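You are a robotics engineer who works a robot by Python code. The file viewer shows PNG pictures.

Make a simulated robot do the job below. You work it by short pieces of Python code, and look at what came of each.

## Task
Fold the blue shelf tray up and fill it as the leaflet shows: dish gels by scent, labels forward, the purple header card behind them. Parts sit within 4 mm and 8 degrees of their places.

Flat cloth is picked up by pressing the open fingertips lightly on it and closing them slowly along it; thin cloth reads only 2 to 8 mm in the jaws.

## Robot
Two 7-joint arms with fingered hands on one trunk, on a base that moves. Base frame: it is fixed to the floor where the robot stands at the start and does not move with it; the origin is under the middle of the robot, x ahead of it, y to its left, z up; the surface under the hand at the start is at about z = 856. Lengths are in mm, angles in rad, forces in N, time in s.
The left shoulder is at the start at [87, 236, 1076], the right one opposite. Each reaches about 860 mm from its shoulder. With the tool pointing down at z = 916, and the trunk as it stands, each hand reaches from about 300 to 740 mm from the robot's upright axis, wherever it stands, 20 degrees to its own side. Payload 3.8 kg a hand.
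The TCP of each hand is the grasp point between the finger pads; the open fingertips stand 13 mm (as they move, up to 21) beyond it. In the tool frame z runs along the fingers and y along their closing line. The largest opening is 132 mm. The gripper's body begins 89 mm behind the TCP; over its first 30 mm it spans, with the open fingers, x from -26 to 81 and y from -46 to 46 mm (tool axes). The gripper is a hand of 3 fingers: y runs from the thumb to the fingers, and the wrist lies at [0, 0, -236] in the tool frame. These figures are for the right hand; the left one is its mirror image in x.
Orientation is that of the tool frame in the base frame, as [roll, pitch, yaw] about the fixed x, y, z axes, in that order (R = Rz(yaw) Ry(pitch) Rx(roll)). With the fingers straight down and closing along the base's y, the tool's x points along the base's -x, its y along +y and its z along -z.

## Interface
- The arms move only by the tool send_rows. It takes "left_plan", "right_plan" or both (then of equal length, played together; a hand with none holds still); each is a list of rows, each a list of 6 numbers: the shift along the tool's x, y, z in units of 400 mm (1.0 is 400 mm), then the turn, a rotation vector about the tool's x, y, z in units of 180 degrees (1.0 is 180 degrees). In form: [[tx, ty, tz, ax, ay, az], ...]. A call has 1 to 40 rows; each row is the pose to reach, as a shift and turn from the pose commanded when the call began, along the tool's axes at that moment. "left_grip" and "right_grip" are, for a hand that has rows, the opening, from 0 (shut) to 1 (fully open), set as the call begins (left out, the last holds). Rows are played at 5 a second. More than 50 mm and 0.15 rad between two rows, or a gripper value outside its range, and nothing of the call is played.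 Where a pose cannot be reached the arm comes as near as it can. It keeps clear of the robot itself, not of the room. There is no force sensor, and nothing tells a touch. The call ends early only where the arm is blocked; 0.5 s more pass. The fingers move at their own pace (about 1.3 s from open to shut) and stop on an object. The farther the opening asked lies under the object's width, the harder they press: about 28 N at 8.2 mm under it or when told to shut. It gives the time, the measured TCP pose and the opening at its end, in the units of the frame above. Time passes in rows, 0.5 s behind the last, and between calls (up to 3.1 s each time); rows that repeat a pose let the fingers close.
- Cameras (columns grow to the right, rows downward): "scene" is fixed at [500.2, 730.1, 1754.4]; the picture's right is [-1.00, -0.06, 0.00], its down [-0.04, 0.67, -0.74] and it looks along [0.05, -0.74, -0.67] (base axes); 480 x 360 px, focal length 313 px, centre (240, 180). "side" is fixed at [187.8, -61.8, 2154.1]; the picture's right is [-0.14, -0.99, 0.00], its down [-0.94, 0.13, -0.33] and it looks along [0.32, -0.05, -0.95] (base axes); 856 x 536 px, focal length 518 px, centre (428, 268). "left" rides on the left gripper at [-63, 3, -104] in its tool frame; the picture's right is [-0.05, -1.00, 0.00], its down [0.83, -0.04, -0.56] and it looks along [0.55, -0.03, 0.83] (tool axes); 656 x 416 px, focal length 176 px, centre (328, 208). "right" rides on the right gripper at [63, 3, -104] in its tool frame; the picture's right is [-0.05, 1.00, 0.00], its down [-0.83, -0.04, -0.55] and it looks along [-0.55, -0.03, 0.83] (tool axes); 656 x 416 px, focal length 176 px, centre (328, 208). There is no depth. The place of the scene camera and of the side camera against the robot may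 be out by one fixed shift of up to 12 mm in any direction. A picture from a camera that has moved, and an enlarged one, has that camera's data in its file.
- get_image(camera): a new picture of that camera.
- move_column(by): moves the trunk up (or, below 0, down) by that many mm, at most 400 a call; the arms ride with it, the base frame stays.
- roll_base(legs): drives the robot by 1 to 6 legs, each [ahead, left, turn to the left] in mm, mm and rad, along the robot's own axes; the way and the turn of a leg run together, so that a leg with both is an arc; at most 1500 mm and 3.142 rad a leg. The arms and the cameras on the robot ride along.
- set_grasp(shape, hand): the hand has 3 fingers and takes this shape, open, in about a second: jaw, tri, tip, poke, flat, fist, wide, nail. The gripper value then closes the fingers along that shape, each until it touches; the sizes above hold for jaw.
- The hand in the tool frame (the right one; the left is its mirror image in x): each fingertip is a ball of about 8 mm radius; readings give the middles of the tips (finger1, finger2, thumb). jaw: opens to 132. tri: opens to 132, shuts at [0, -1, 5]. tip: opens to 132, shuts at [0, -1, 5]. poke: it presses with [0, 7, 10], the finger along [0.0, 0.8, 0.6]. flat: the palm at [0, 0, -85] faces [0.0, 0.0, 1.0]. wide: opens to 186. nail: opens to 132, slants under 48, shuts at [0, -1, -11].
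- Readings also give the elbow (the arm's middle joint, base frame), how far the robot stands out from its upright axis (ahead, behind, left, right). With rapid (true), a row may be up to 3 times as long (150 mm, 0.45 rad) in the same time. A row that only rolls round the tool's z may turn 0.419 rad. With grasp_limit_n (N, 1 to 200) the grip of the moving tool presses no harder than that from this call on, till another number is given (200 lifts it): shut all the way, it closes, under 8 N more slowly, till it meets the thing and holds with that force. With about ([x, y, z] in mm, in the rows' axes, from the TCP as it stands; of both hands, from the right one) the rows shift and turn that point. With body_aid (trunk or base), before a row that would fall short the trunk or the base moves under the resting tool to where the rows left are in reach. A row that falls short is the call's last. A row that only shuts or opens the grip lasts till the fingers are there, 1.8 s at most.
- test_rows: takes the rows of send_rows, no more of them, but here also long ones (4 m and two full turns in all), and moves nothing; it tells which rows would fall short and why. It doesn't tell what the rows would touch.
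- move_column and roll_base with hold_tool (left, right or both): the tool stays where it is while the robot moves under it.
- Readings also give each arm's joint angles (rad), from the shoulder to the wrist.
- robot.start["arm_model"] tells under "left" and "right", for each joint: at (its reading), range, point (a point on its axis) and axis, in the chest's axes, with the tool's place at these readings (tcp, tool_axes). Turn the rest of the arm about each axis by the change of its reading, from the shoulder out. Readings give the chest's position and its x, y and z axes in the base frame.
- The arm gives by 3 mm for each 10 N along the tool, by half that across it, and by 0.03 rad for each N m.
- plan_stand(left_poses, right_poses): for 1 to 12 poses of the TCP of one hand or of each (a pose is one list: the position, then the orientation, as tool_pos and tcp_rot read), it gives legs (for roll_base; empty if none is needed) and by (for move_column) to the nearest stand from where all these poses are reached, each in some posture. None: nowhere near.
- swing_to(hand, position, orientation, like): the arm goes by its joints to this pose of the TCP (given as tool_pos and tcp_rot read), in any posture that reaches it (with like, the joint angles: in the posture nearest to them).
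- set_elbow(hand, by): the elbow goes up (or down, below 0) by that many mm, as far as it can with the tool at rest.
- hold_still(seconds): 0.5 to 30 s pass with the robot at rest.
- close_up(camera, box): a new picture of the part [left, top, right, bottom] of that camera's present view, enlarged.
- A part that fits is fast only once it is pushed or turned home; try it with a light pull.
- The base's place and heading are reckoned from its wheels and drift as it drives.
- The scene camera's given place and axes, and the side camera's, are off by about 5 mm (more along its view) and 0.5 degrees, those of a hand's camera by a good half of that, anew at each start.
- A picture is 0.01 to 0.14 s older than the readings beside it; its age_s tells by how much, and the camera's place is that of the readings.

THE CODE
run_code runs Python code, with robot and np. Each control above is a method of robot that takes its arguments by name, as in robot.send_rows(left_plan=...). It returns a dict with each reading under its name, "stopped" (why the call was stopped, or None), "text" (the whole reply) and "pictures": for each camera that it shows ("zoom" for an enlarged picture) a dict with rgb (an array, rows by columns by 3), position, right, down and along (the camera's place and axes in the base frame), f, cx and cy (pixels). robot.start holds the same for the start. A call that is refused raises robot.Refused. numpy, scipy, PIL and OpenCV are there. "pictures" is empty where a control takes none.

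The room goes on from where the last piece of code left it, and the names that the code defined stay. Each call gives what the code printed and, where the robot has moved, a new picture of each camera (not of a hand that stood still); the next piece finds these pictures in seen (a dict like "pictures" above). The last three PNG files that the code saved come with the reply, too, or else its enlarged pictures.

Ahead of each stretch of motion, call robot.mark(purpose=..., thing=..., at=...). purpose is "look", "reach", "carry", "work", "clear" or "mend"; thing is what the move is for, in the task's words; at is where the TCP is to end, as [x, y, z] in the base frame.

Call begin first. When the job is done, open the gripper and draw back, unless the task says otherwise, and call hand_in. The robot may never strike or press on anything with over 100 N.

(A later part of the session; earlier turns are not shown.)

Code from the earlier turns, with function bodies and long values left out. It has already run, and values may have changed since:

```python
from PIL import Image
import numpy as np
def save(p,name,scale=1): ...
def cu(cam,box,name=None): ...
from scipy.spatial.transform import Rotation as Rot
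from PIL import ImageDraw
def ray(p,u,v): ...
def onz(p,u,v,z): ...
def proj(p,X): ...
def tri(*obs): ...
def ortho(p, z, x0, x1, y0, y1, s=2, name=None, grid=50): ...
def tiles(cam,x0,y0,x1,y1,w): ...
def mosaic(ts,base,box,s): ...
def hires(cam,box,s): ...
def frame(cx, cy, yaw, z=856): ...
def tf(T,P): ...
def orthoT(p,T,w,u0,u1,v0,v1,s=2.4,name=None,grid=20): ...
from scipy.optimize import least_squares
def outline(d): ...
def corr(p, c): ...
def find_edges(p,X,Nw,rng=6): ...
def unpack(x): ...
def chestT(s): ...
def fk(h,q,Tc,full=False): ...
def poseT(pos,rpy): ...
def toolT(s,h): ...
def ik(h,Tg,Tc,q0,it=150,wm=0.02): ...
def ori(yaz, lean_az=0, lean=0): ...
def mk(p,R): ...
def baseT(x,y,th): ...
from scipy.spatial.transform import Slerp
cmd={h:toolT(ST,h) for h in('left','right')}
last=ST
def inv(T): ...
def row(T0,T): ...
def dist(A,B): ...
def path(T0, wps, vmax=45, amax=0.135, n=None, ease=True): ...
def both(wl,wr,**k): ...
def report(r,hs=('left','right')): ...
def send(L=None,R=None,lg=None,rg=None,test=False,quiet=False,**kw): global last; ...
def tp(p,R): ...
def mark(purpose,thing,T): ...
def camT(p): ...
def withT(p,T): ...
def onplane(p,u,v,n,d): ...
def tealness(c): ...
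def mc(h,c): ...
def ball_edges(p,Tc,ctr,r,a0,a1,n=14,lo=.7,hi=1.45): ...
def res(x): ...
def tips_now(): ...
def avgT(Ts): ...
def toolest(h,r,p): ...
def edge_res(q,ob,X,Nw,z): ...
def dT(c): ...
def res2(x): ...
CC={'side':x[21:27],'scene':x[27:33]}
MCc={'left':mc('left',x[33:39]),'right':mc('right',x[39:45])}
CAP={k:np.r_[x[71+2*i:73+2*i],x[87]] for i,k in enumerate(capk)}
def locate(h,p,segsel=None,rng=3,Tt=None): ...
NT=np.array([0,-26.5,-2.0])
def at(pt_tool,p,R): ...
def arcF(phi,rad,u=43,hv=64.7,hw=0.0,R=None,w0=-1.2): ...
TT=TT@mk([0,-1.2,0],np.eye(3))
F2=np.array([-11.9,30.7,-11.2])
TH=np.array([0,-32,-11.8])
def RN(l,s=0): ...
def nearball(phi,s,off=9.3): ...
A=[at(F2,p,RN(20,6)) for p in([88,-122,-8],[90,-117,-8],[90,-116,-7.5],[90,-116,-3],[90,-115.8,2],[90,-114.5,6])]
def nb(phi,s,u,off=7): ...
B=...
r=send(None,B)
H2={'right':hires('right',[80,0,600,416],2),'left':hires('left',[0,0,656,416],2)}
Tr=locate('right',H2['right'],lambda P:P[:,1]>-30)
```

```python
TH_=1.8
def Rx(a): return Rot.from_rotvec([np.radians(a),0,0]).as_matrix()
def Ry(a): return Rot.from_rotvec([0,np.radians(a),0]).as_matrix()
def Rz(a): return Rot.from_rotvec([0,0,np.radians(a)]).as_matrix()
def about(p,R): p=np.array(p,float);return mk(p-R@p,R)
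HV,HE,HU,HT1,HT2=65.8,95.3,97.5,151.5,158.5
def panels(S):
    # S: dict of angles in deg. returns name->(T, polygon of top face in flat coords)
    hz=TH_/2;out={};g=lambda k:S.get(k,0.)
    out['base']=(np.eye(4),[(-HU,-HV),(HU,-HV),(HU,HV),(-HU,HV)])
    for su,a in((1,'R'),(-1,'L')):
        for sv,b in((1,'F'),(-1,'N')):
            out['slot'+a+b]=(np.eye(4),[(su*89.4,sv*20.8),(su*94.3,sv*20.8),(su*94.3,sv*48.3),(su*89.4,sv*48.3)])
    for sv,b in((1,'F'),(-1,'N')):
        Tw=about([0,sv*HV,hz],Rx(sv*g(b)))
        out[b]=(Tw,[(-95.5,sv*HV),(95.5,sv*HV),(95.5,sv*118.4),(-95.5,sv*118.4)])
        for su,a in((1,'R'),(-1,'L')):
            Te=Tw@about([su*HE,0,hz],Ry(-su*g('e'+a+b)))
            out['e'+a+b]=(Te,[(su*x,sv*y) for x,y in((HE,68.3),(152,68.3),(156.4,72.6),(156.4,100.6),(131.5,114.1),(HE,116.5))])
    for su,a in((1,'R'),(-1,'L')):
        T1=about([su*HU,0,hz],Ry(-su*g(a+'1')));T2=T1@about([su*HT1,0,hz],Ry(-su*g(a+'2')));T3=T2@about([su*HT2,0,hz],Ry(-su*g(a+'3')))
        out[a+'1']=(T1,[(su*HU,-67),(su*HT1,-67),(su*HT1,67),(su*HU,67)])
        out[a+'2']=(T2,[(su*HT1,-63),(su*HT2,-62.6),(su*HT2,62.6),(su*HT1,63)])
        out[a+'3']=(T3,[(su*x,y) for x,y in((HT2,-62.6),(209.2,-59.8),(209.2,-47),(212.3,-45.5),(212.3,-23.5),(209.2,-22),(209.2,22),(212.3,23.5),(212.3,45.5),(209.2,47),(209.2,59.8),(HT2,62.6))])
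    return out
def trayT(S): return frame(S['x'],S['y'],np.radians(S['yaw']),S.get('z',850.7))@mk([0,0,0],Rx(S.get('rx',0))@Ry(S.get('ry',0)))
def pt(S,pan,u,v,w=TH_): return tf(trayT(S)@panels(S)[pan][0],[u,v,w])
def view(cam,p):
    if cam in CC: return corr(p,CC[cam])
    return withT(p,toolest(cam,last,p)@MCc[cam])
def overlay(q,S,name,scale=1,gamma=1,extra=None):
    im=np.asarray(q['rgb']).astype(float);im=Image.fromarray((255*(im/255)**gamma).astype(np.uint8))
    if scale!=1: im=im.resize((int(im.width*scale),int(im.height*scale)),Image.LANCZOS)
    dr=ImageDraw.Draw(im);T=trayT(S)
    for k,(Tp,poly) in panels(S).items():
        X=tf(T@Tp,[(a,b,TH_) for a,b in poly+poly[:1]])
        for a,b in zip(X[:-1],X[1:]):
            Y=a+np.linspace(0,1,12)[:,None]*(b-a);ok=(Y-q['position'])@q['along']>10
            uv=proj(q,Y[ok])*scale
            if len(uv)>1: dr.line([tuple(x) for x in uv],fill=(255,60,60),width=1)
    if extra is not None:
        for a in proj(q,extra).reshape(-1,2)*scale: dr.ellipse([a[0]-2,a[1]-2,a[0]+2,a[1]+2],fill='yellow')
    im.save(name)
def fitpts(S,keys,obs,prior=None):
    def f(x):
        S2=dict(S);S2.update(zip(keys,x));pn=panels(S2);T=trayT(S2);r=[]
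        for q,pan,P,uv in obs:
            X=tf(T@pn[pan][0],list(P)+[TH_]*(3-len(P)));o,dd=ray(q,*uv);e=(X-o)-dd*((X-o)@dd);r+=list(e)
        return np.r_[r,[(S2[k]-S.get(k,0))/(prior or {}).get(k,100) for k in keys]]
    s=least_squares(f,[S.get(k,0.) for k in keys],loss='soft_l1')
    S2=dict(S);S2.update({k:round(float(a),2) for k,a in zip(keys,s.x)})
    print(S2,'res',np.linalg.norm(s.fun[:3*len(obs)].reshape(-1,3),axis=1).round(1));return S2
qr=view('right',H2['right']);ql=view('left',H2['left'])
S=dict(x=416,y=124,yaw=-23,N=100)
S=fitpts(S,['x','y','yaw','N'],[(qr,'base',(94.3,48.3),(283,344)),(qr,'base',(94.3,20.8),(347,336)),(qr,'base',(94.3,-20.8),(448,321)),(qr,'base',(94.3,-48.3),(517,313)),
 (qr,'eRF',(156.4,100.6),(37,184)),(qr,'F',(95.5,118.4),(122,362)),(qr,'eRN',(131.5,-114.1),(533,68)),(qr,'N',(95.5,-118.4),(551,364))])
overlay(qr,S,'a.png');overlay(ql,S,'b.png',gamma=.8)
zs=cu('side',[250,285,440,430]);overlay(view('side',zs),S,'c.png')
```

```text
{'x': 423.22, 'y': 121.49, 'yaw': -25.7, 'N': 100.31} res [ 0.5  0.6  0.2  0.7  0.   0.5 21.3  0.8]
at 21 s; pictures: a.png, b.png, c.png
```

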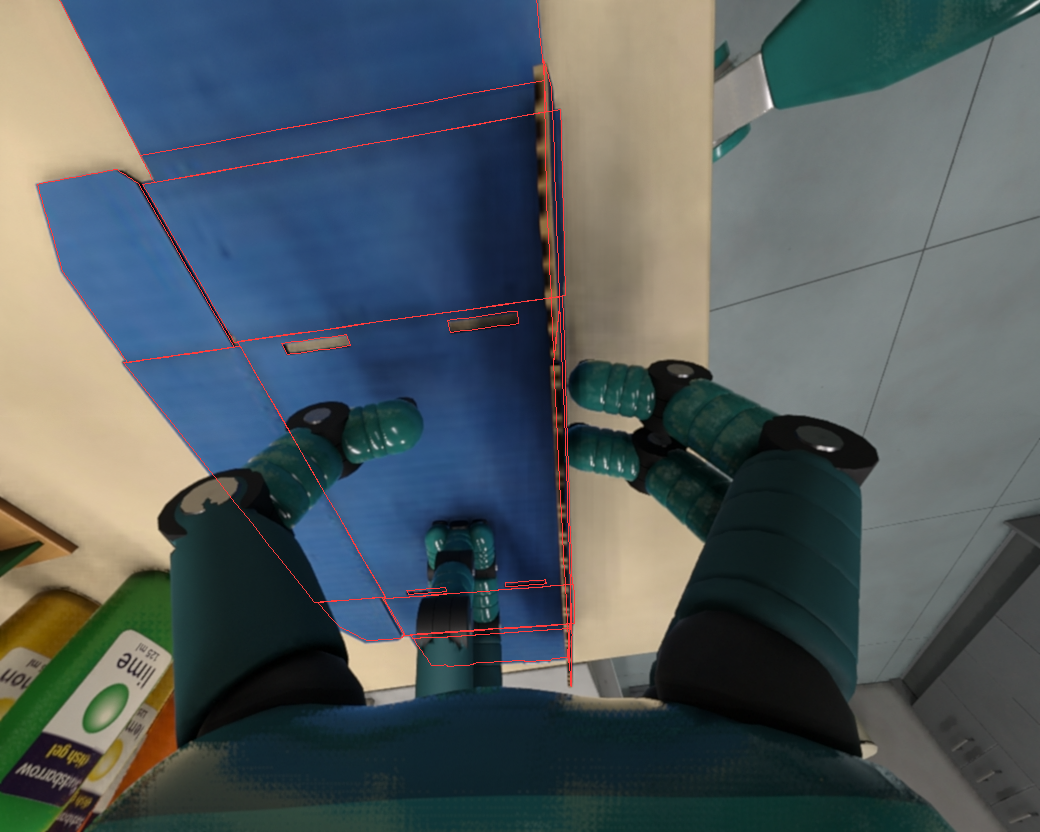

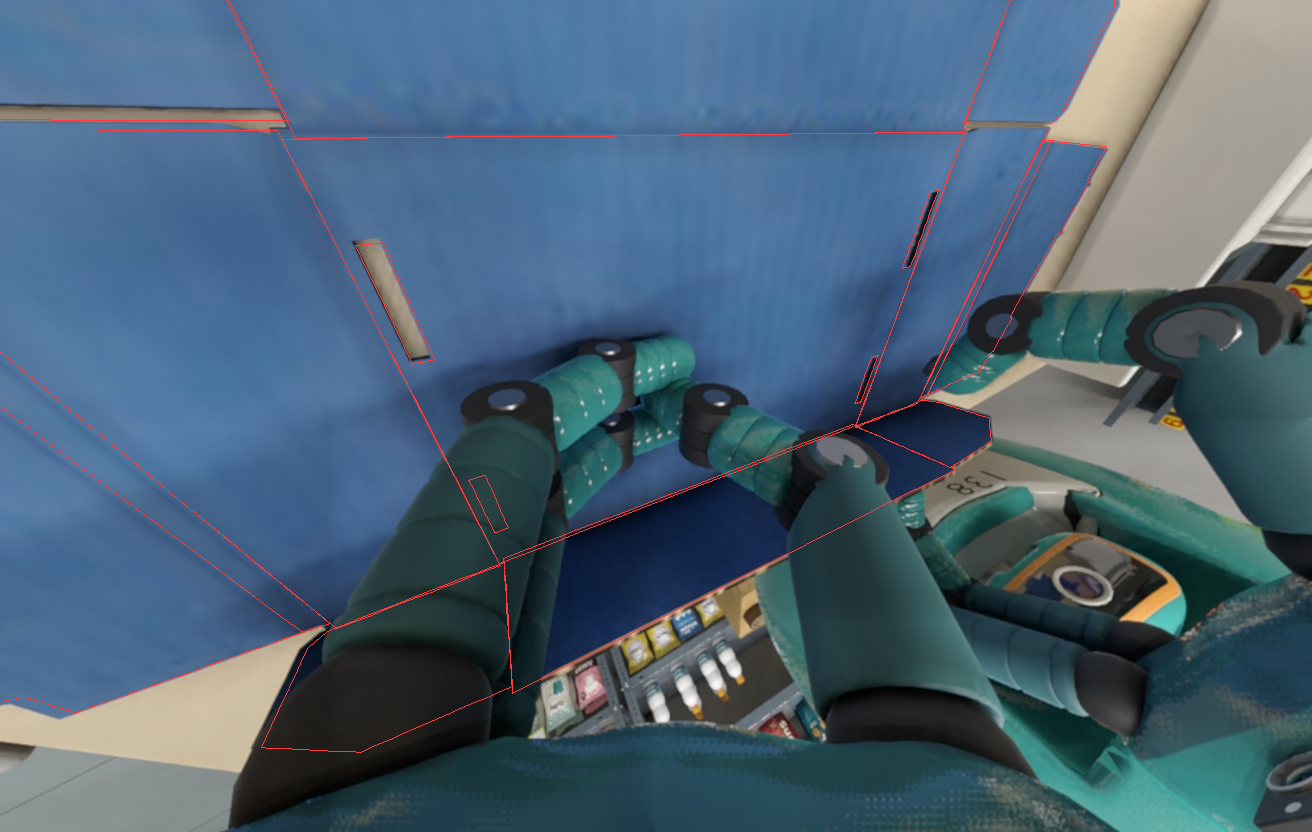

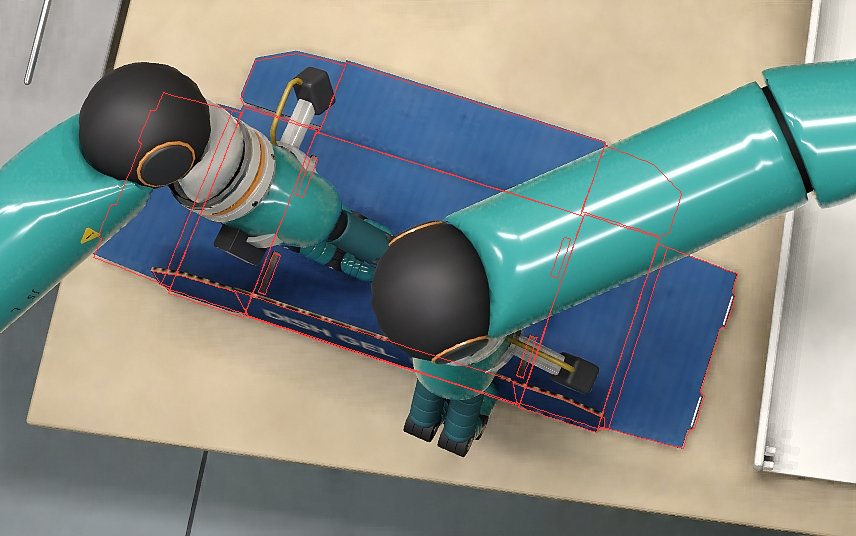

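```python
TT=trayT(S)
print((inv(TT)@cmd['right'])[:3,3],(inv(TT)@cmd['left'])[:3,3])
A=path(cmd['right'],[tp([60,-66,27],ori(-90))],vmax=15)
mark('reach','blue shelf tray: near wall',A[-1])
r=send(None,A)
H2={'right':hires('right',[80,0,600,416],2)}
qr=view('right',H2['right']);overlay(qr,S,'a.png')
```

```text
[ 71.94 -36.29  30.47] [-29.38  -4.05   7.  ]
right tray pos [ 61.2 -66.3  26.9] meas-cmd [ 1.2 -0.3 -0.1] rot err [ 0.3  0.2 -0. ] gap 43.2 tips [[12.4, 31.2, -11.1], [-11.2, 29.2, -9.9], [-0.6, -32.7, -11.3]] q [ 2.16  0.44 -1.35  1.88  1.69 -1.49 -0.79]
t 22.3 stopped None chest [39.9, 0.8, 1077.0]
at 22 s; pictures: scene, right, side, a.png
```

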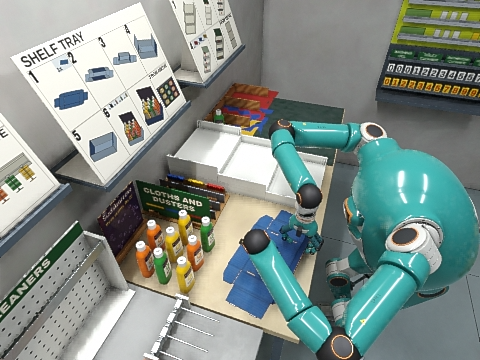

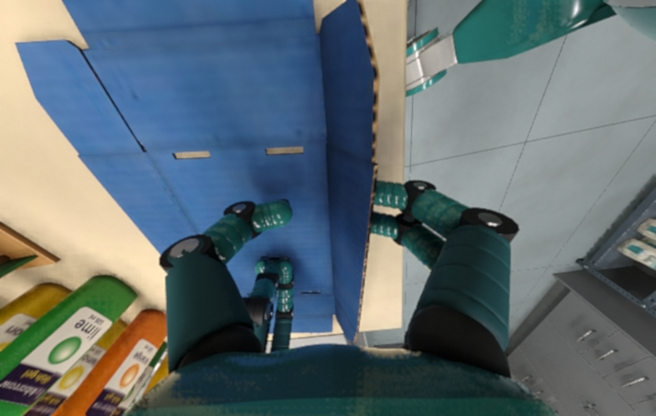

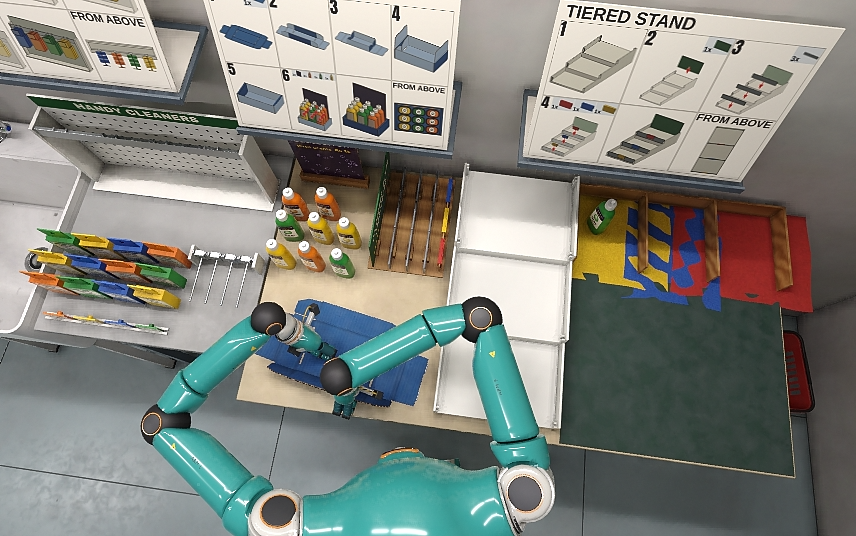

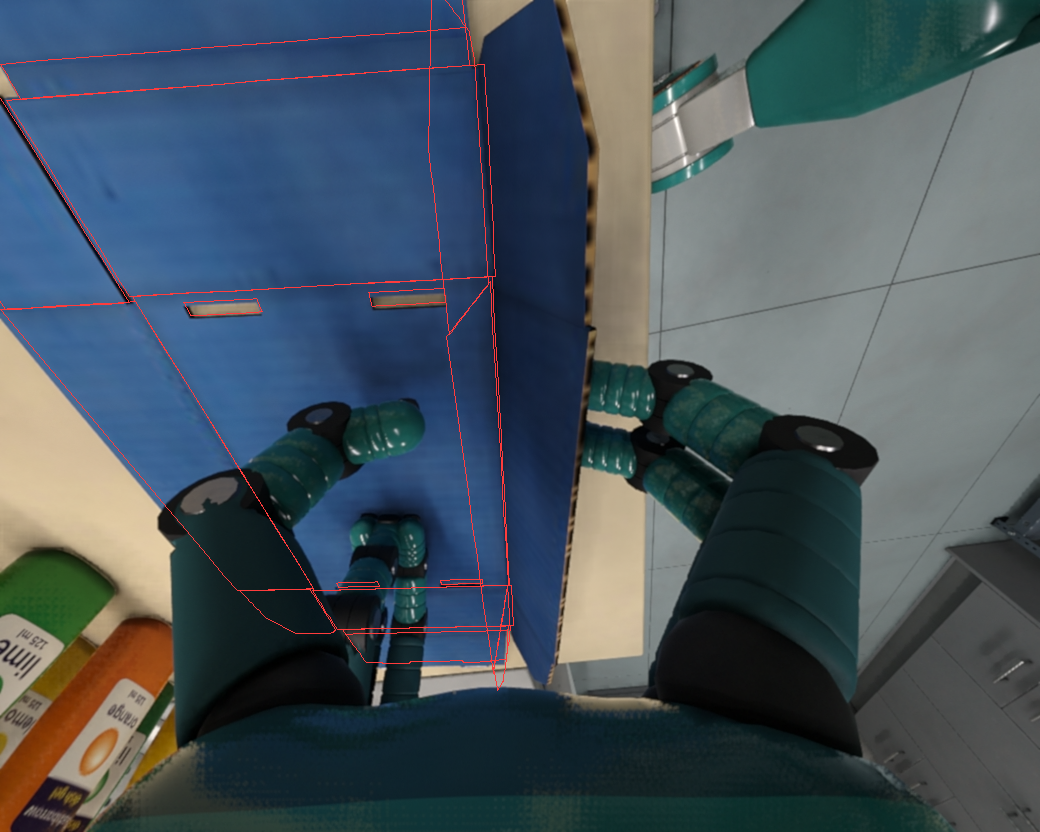

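```python
S=fitpts(S,['x','y','yaw','N'],[(qr,'base',(94.3,48.3),(184,305)),(qr,'base',(94.3,20.8),(258,301)),(qr,'base',(94.3,-20.8),(369,295)),(qr,'base',(94.3,-48.3),(445,291)),
 (qr,'eRN',(131.5,-114.1),(588,148)),(qr,'N',(95.5,-118.4),(589,329)),(qr,'eLN',(-131.5,-114.1),(547,683))])
Tt=toolest('right',last,H2['right'])
print('tips in wall frame',tf(inv(trayT(S)@panels(S)['N'][0])@Tt,last['right_fingertips']))
z=cu('side',[300,360,400,425],'a.png')
z=cu('scene',[280,215,340,265],'b.png')
z=cu('right',[340,160,440,250],'c.png')
```

```text
{'x': 423.99, 'y': 122.16, 'yaw': -25.98, 'N': 62.2} res [0.4 0.1 0.3 0.3 0.3 0.6 0.5]
tips in wall frame [[  74.4  -113.07   -9.26]
 [  50.79 -111.22   -8.13]
 [  61.03  -83.82   47.46]]
at 22 s; pictures: a.png, b.png, c.png
```

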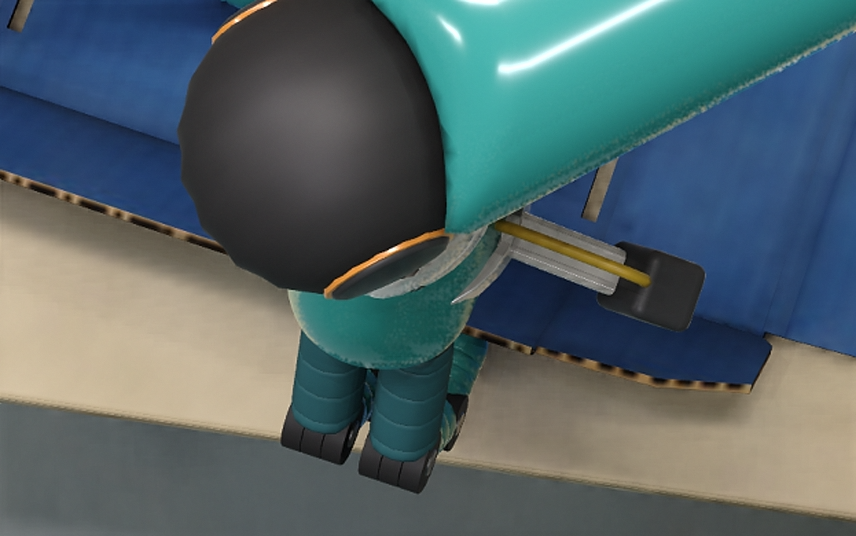

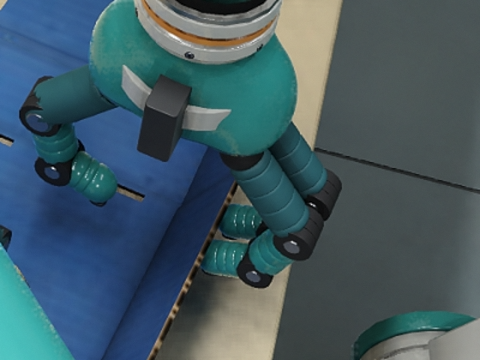

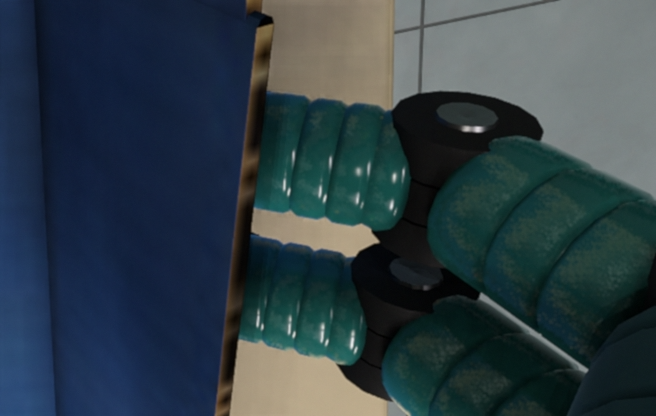

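```python
TT=trayT(S)
A=path(cmd['right'],[tp([52,-98,22],ori(-90))],vmax=15)
mark('reach','blue shelf tray: near wall',A[-1])
r=send(None,A)
H2={'right':hires('right',[80,0,600,416],2)}
qr=view('right',H2['right']);overlay(qr,S,'a.png')
```

```text
right tray pos [ 52.2 -98.3  23.2] meas-cmd [ 0.2 -0.3  1.2] rot err [0.3 0.2 0.2] gap 44.4 tips [[12.4, 31.2, -11.1], [-11.8, 31.2, -10.6], [-0.6, -32.7, -11.3]] q [ 2.18  0.36 -1.35  1.87  1.68 -1.49 -0.72]
t 23.7 stopped None chest [39.9, 0.8, 1077.0]
at 24 s; pictures: scene, right, side, a.png
```

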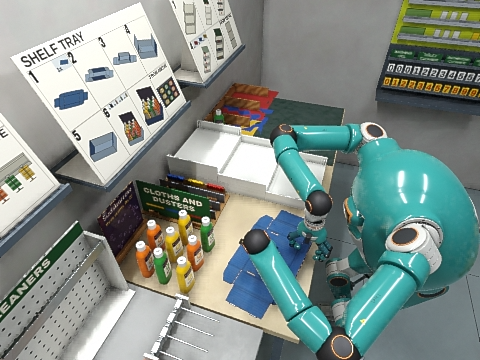

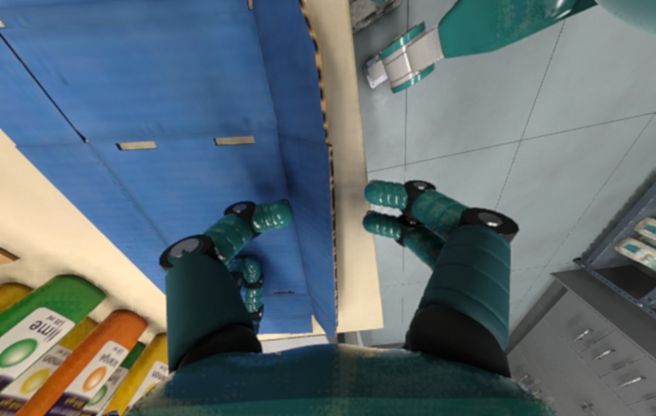

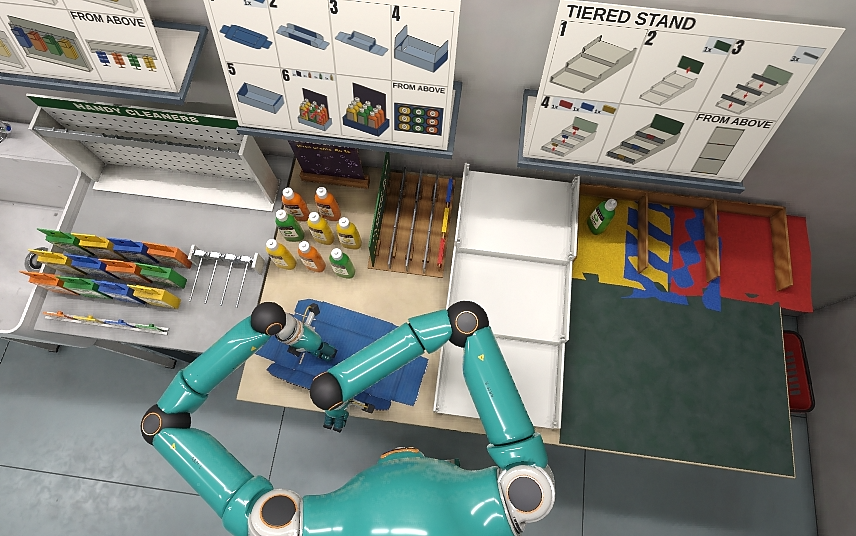

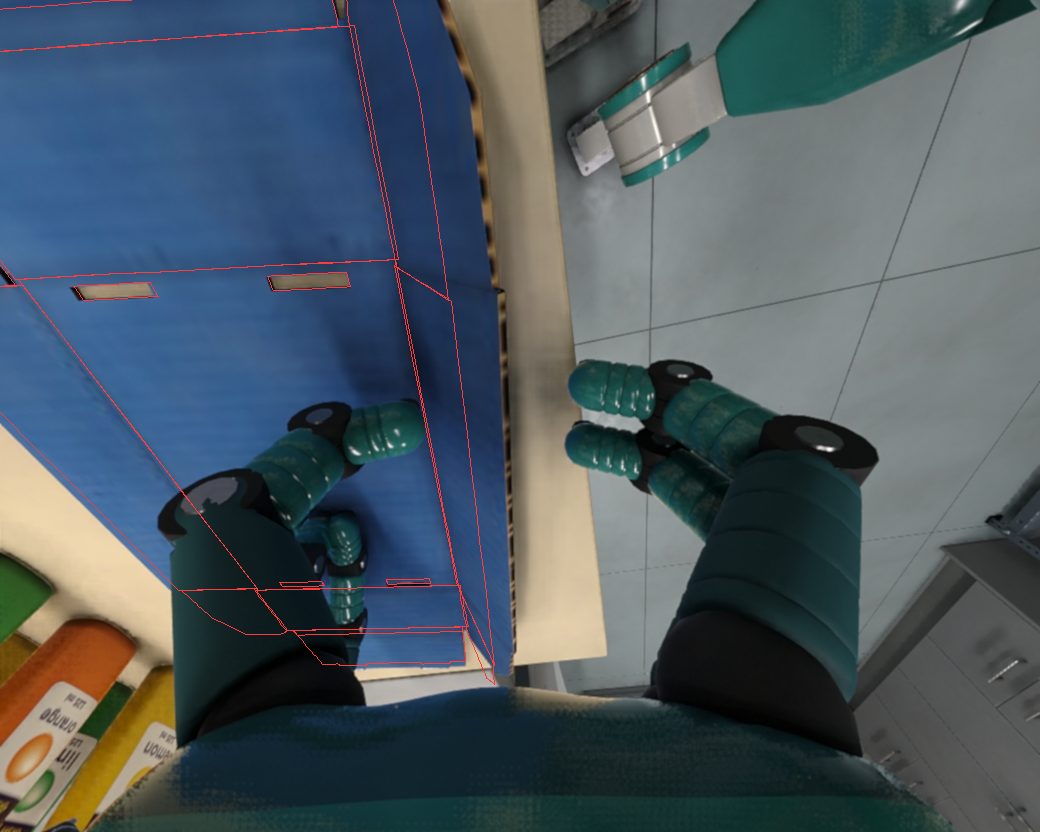

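```python
S=fitpts(S,['x','y','yaw','N'],[(qr,'base',(94.3,48.3),(72,287)),(qr,'base',(94.3,20.8),(152,283)),(qr,'base',(94.3,-20.8),(268,276)),(qr,'base',(94.3,-48.3),(346,273)),
 (qr,'eRN',(131.5,-114.1),(467,88)),(qr,'N',(95.5,-118.4),(498,292)),(qr,'eLN',(-131.5,-114.1),(510,678))])
z=cu('right',[290,110,370,170],'c.png')
```

```text
{'x': 423.43, 'y': 122.54, 'yaw': -25.78, 'N': 50.51} res [0.8 0.2 0.1 0.6 0.9 1.2 2.3]
at 24 s; pictures: c.png
```

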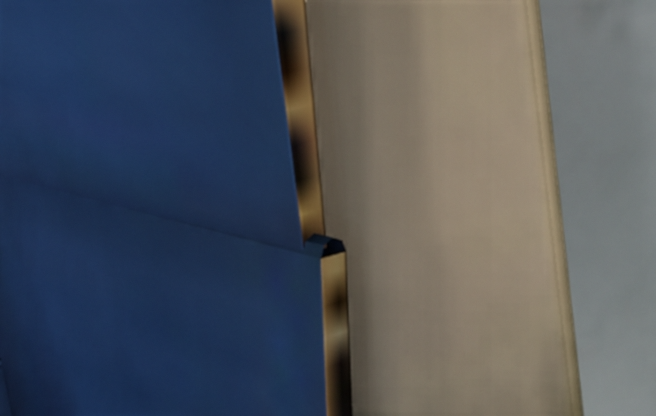

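```python
TT=trayT(S)
Tl0=inv(TT)@cmd['left']
wl=[tp([-28,0,35],Slerp([0,1],Rot.from_matrix([Tl0[:3,:3],ori(-90,90,8)]))(0.12).as_matrix()),tp([-12,62,75],ori(-90,90,8))]
a=path(cmd['left'],wl,amax=.14)
b=path(cmd['right'],[at(NT,[45,-86,40],ori(-90)),at(NT,[40,-97,43],ori(-90))],vmax=12)
b+=path(b[-1],[at(NT,[40,-98,19],ori(-90))],vmax=6)
print(len(a),len(b))
mark('work','blue shelf tray: rock the far wall off the table',b[-1])
r=send(a,b)
r=robot.set_grasp(shape='nail',hand='left');last=r;report(r)
H2={'right':hires('right',[80,0,600,416],2),'left':hires('left',[0,0,656,416],2)}
qr=view('right',H2['right']);ql=view('left',H2['left']);overlay(qr,dict(S,N=30),'a.png');overlay(ql,dict(S,N=30),'b.png')
z=cu('scene',[215,215,335,325],'c.png')
```

```text
14 10
left tray pos [-12.3  61.7  76.4] meas-cmd [-0.3 -0.3  1.4] rot err [0.  0.1 0.1] gap 0.0 tips [[-12.5, -1.4, 3.0], [12.2, -1.2, 2.3], [0.9, -1.0, 0.3]] q [ 2.    0.94 -1.19  1.7  -1.34  1.79  0.79]
right tray pos [  39.7 -125.    17.1] meas-cmd [-0.3 -0.5  0.1] rot err [0.3 0.2 0. ] gap 44.4 tips [[12.4, 31.2, -11.1], [-11.8, 31.2, -10.6], [-0.6, -32.7, -11.3]] q [ 2.22  0.28 -1.36  1.83  1.69 -1.47 -0.68]
t 27.0 stopped None chest [41.3, -0.6, 1073.1]
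left tray pos [-12.6  61.8  76.5] meas-cmd [-0.6 -0.2  1.5] rot err [ 0.1  0.1 -0. ] gap 131.2 tips [[-11.5, 65.8, 7.2], [12.8, 64.8, 8.1], [0.2, -69.1, 6.8]] q [ 2.    0.94 -1.19  1.7  -1.34  1.79  0.79]
right tray pos [  39.8 -125.    16.9] meas-cmd [-0.2 -0.5 -0.1] rot err [0.3 0.2 0. ] gap 44.9 tips [[12.4, 31.2, -11.1], [-11.8, 31.2, -10.6], [-0.5, -33.2, -12.7]] q [ 2.22  0.28 -1.36  1.83  1.69 -1.47 -0.68]
t 27.9 stopped None chest [41.4, -0.6, 1073.1]
at 28 s; pictures: scene, right, left, side, a.png, b.png, c.png
```

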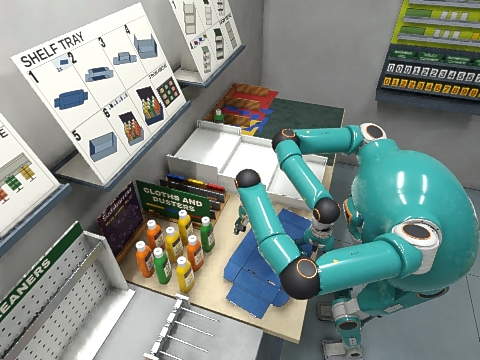

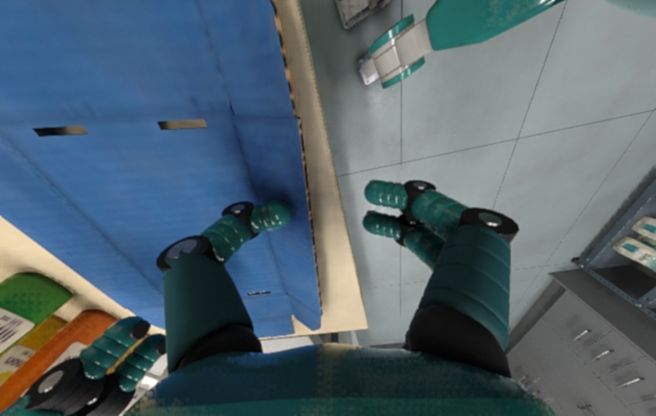

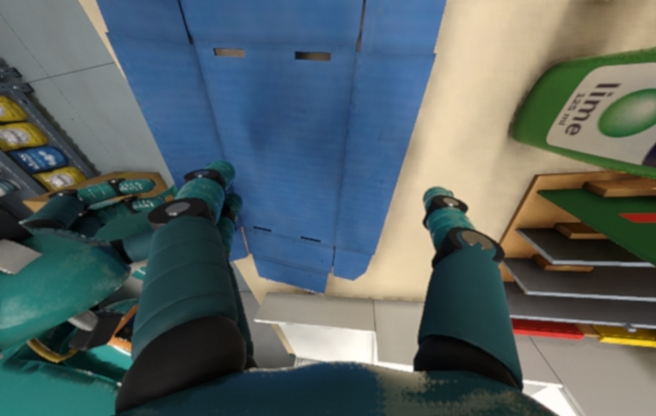

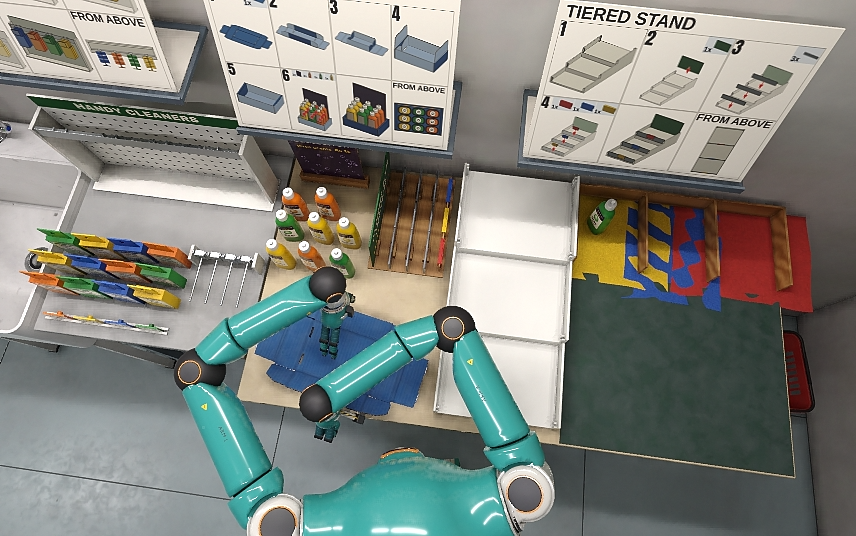

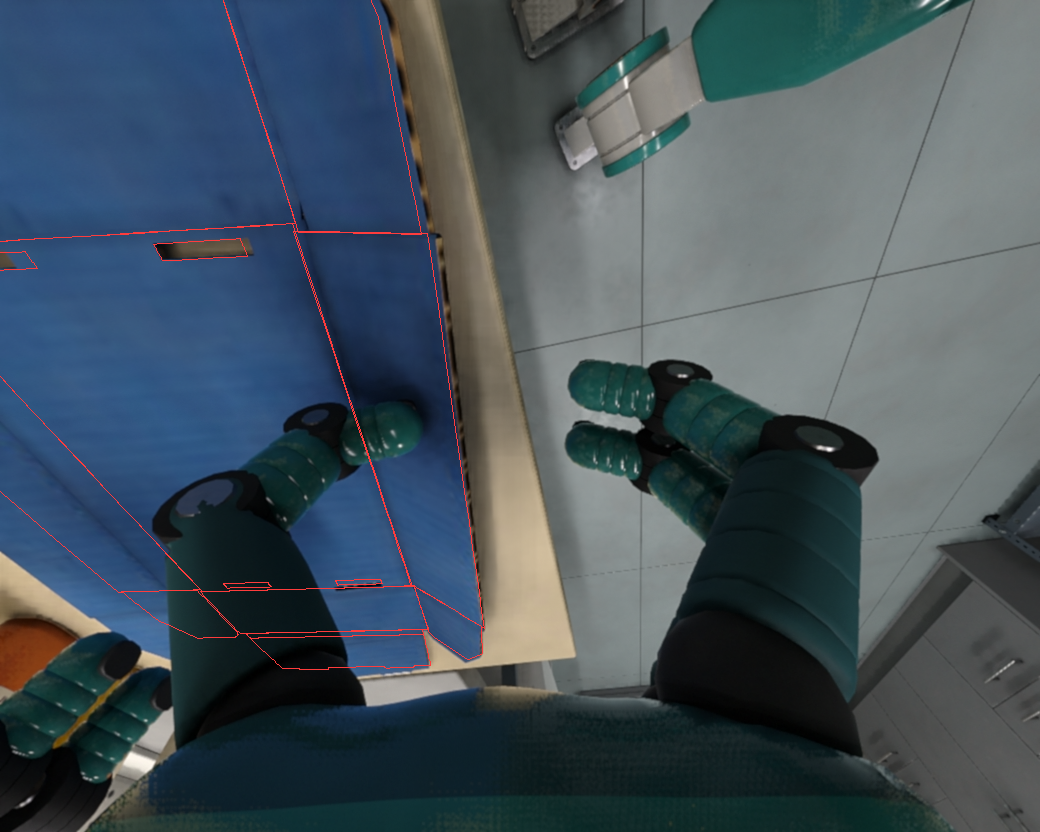

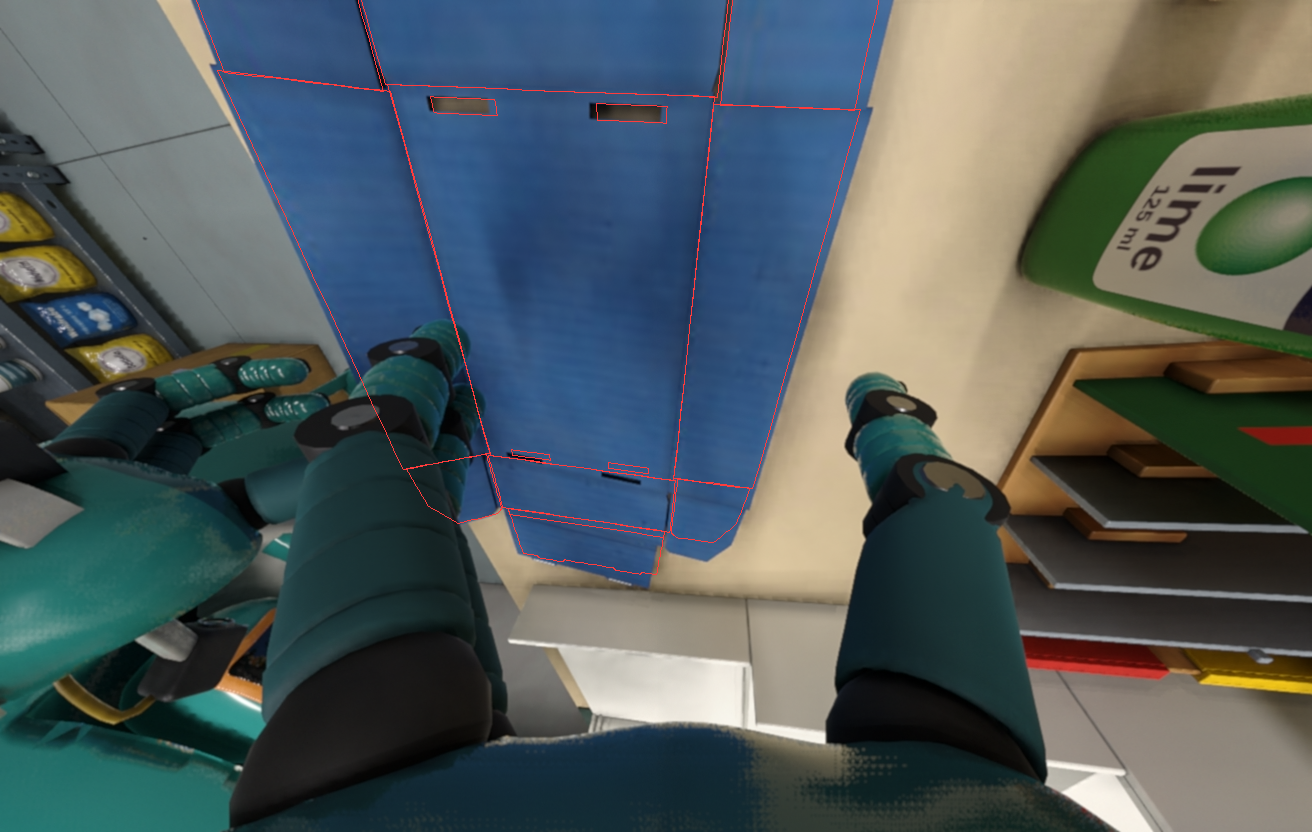

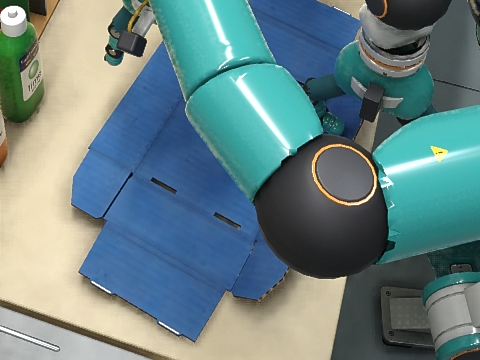

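```python
S1=fitpts(dict(S,N=35,rx=6,z=857),['x','y','z','yaw','rx','N','F'],[(ql,'base',(-94.3,48.3),(666,107)),(ql,'base',(-94.3,20.8),(590,103)),(ql,'base',(-94.3,-48.3),(427,96)),
 (ql,'F',(-95.5,118.4),(872,108)),(ql,'N',(-95.5,-118.4),(210,65)),(ql,'eRF',(156.4,100.6),(707,560)),(ql,'eRF',(131.5,114.1),(731,545)),(ql,'base',(89.4,48.3),(640,480)),
 (qr,'base',(94.3,-20.8),(156,243)),(qr,'base',(94.3,-48.3),(247,238)),(qr,'N',(95.5,-118.4),(436,237))])
for u in(-95,-10,95): print(tf(inv(TT),pt(S1,'F',u,118.4,0)),tf(inv(TT),pt(S1,'base',u,45)),tf(inv(TT),pt(S1,'base',u,-65.8,0)))
print({k:tf(inv(TT),v) for k,v in CAP.items()})
```

```text
{'x': 421.54, 'y': 122.62, 'yaw': -26.64, 'N': 36.79, 'rx': 4.74, 'z': 856.32, 'F': 1.45} res [1.4 0.2 0.1 0.7 0.4 1.  0.5 1.  0.9 0.3 0.3]
[-92.47 117.57  16.73] [-93.57  44.38  11.13] [-95.22 -65.88   0.18]
[ -7.48 116.29  16.73] [-8.58 43.11 11.13] [-10.23 -67.15   0.18]
[ 97.51 114.72  16.73] [96.41 41.53 11.13] [ 94.76 -68.73   0.18]
{'O1': array([-241.85,  328.7 ,  147.99]), 'O2': array([-162.79,  355.6 ,  147.99]), 'G1': array([-233.74,  268.14,  147.99]), 'Y2': array([-154.98,  286.  ,  147.99]), 'Y3': array([-81.13, 293.95, 147.99]), 'Y1': array([-225.19,  189.66,  147.99]), 'O3': array([-149.12,  206.53,  147.99]), 'G2': array([-68.38, 212.72, 147.99])}
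at 28 s; pictures: none, as the robot has not moved
```

```python
LF=ori(-90,90,18)
Rn=cmd['right'].copy();Rn[2,3]-=2.2
a=path(cmd['left'],[at(TH,[-8,134,46],LF)],vmax=10)
print(len(a))
mark('reach','blue shelf tray: far wall',at(TH,[-8,108,13],LF))
r=send(a,[Rn],lg=46/132)
H2={'left':hires('left',[0,0,656,416],2)}
ql=view('left',H2['left']);overlay(ql,dict(S1,rx=7.7,z=859.7,N=37),'b.png')
```

```text
6
left tray pos [-6.7 99.2 44.5] meas-cmd [ 1.3 -0.7 -0.2] rot err [-0.1 -0.2 -0.1] gap 52.9 tips [[-12.1, 31.1, -10.4], [12.3, 30.7, -10.6], [0.6, -34.3, -7.5]] q [ 2.07  0.74 -1.39  1.32 -1.26  1.81  0.6 ]
right tray pos [  39.8 -124.9   15.2] meas-cmd [-0.2 -0.4  0.4] rot err [0.3 0.2 0. ] gap 47.4 tips [[12.4, 31.2, -11.1], [-11.8, 31.2, -10.6], [-0.7, -31.5, -10.9]] q [ 2.21  0.28 -1.37  1.83  1.69 -1.47 -0.68]
t 29.8 stopped None chest [41.3, 0.5, 1074.7]
at 30 s; pictures: scene, left, side, b.png
```

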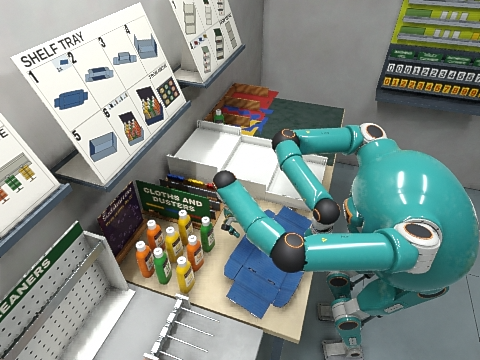

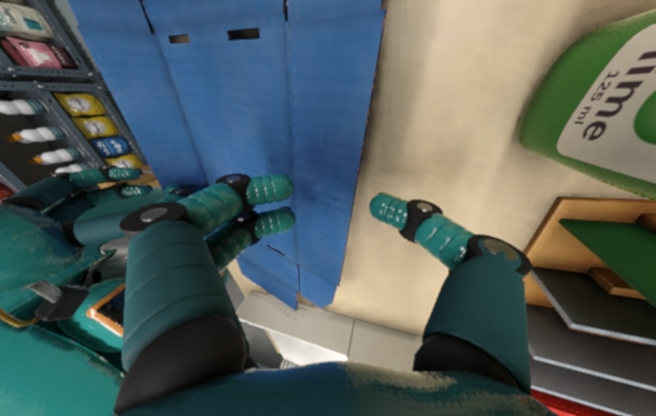

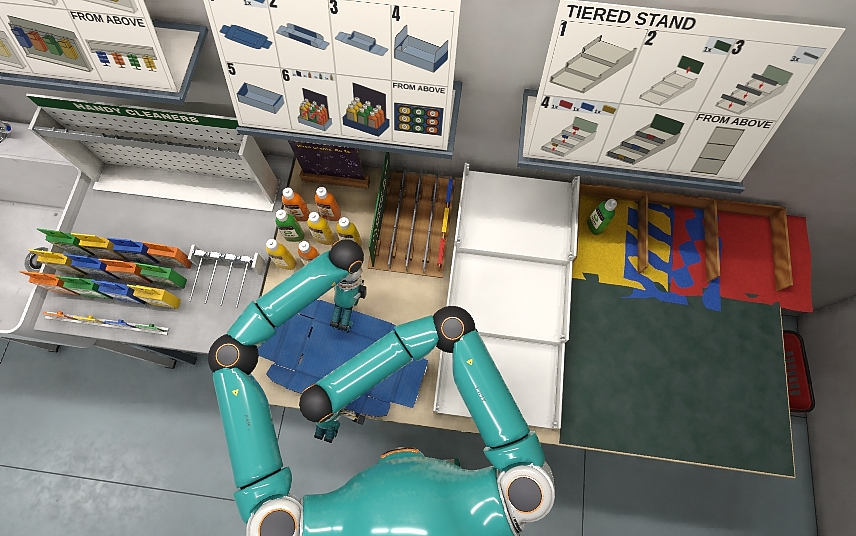

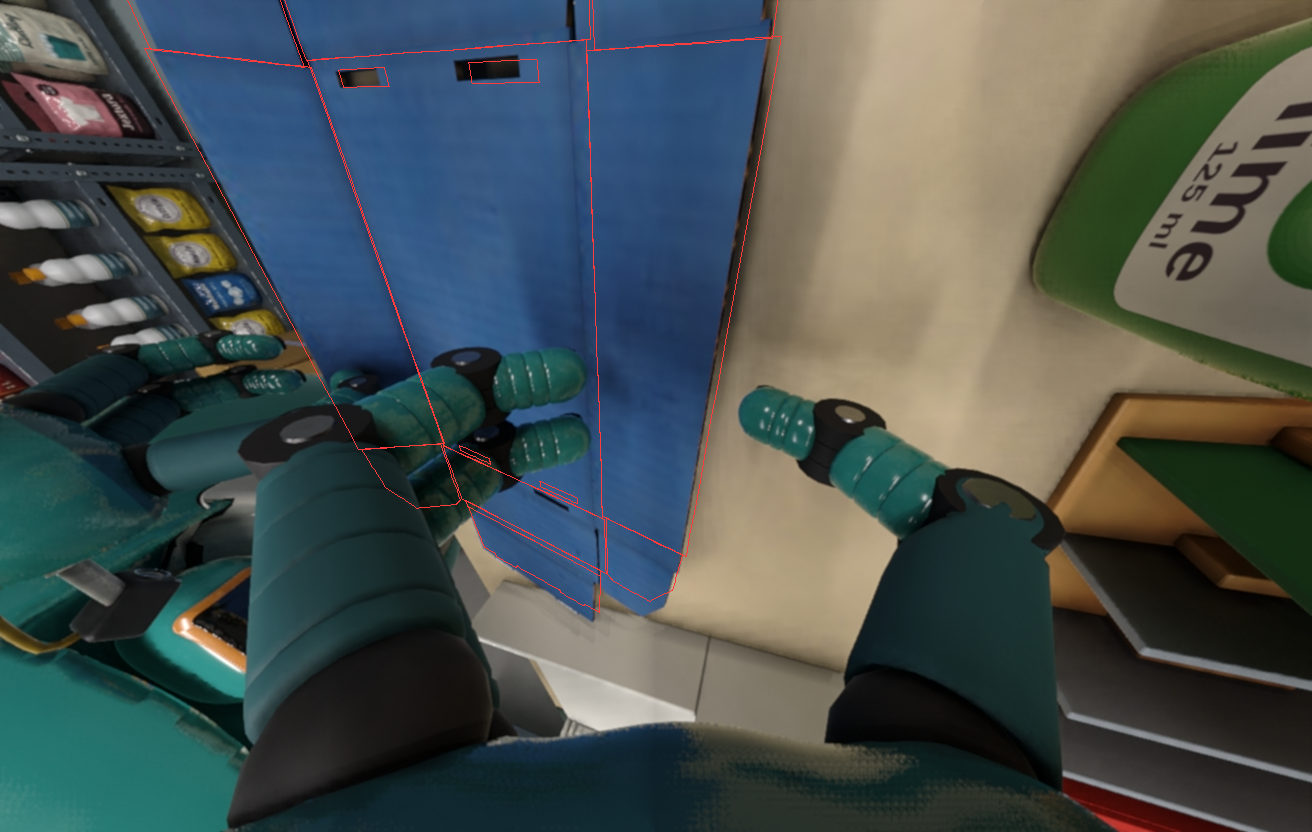

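```python
S1=fitpts(dict(S1,rx=10,z=862),['x','y','z','yaw','rx','N','F'],[(ql,'base',(-94.3,48.3),(519,55)),(ql,'base',(-94.3,20.8),(455,60)),(ql,'base',(-94.3,-48.3),(336,71)),
 (ql,'F',(-95.5,118.4),(765,20)),(ql,'N',(-95.5,-118.4),(147,48)),(ql,'eRF',(156.4,100.6),(646,615)),(ql,'R3',(209.2,59.8),(594,621)),(ql,'base',(89.4,48.3),(567,507))],prior={'F':2})
for u in(-95,-10,95): print(tf(inv(TT),pt(S1,'F',u,118.4,0)),tf(inv(TT),pt(S1,'base',u,45)),tf(inv(TT),pt(S1,'base',u,-65.8,0)))
tp_=tips_now();print(tf(inv(cmd['left']),tp_['left']),tf(inv(TT),tp_['left']))
```

```text
{'x': 420.8, 'y': 122.72, 'yaw': -26.48, 'N': 39.96, 'rx': 11.28, 'z': 863.23, 'F': 0.64} res [0.4 0.3 0.  0.8 0.8 1.8 0.1 1.7]
[-92.59 114.71  36.27] [-93.48  42.49  23.1 ] [-94.8  -65.81  -0.34]
[ -7.6  113.67  36.27] [-8.48 41.45 23.1 ] [ -9.81 -66.85  -0.34]
[ 97.39 112.39  36.27] [96.51 40.17 23.1 ] [ 95.19 -68.13  -0.34]
[[-11.34  31.22 -10.5 ]
 [ 11.92  31.1  -10.54]
 [  1.07 -29.55  -8.17]] [[-19.34  73.47  64.3 ]
 [  3.92  73.6   64.3 ]
 [ -6.93 130.55  43.3 ]]
at 30 s; pictures: scene, side
```

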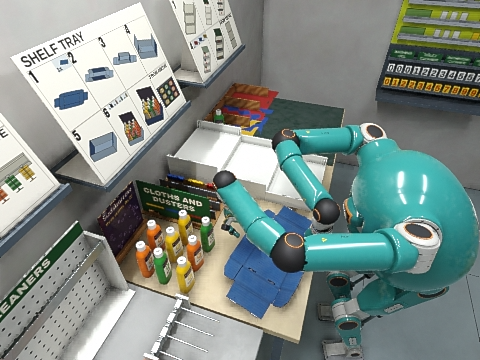

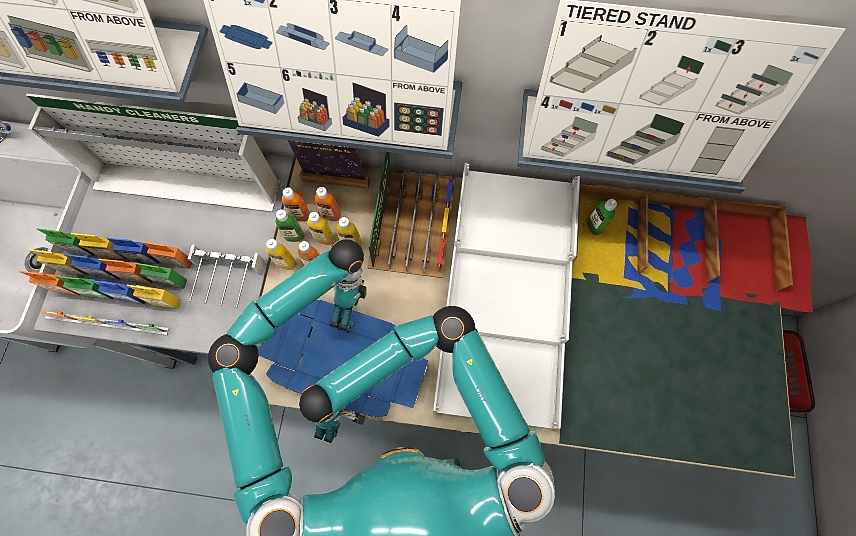

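```python
THL=np.array([0.8,-30,-8.5])
S.update(x=421.5,y=122.9,yaw=-26.5,N=50)
TT=trayT(S)
a=[at(THL,p,LF) for p in([-8,132,33],[-8,131,23],[-8,124,21],[-8,112,21],[-8,104,20.5],[-8,103,20])]
b=[cmd['right']]*6
a+=[at(THL,[-8,103,w],LF) for w in(18.5,16,14.5,14)]
HR=ori(180,0,15)
R0_=(inv(TT)@cmd['right'])[:3,:3];sl=Slerp([0,1],Rot.from_matrix([R0_,HR]))
b+=path(cmd['right'],[tp([41,-120,42],sl(.13).as_matrix()),tp([48,-85,60],sl(.42).as_matrix()),tp([55,-15,48],sl(.85).as_matrix()),tp([55,0,24],HR)],amax=.145)
b+=[tp([55,0,w],HR) for w in(15,7,0,-4,-6)]
print(len(a),len(b))
send(a[:6],None,test=True)
mark('reach','blue shelf tray: far wall',a[-1])
r=send(a[:6],None)
z=cu('left',[250,130,450,257],'a.png')
```

```text
10 24
every row is in reach
left fingertips at the last pose, as now bent (base frame): [[471.0, 121.0, 892.0], [460.0, 99.0, 892.0], [517.0, 85.0, 870.0]]
left tray pos [-7.8 69.4 21.1] meas-cmd [ 1.  -2.4 -0.1] rot err [ 0.  -0.2 -0. ] gap 44.5 tips [[-12.2, 30.5, -11.1], [11.0, 30.2, -10.9], [0.1, -32.6, -11.9]] q [ 2.02  0.81 -1.39  1.5  -1.27  1.75  0.67]
t 31.5 stopped None chest [41.3, 0.6, 1074.7]
at 32 s; pictures: scene, left, side, a.png
```

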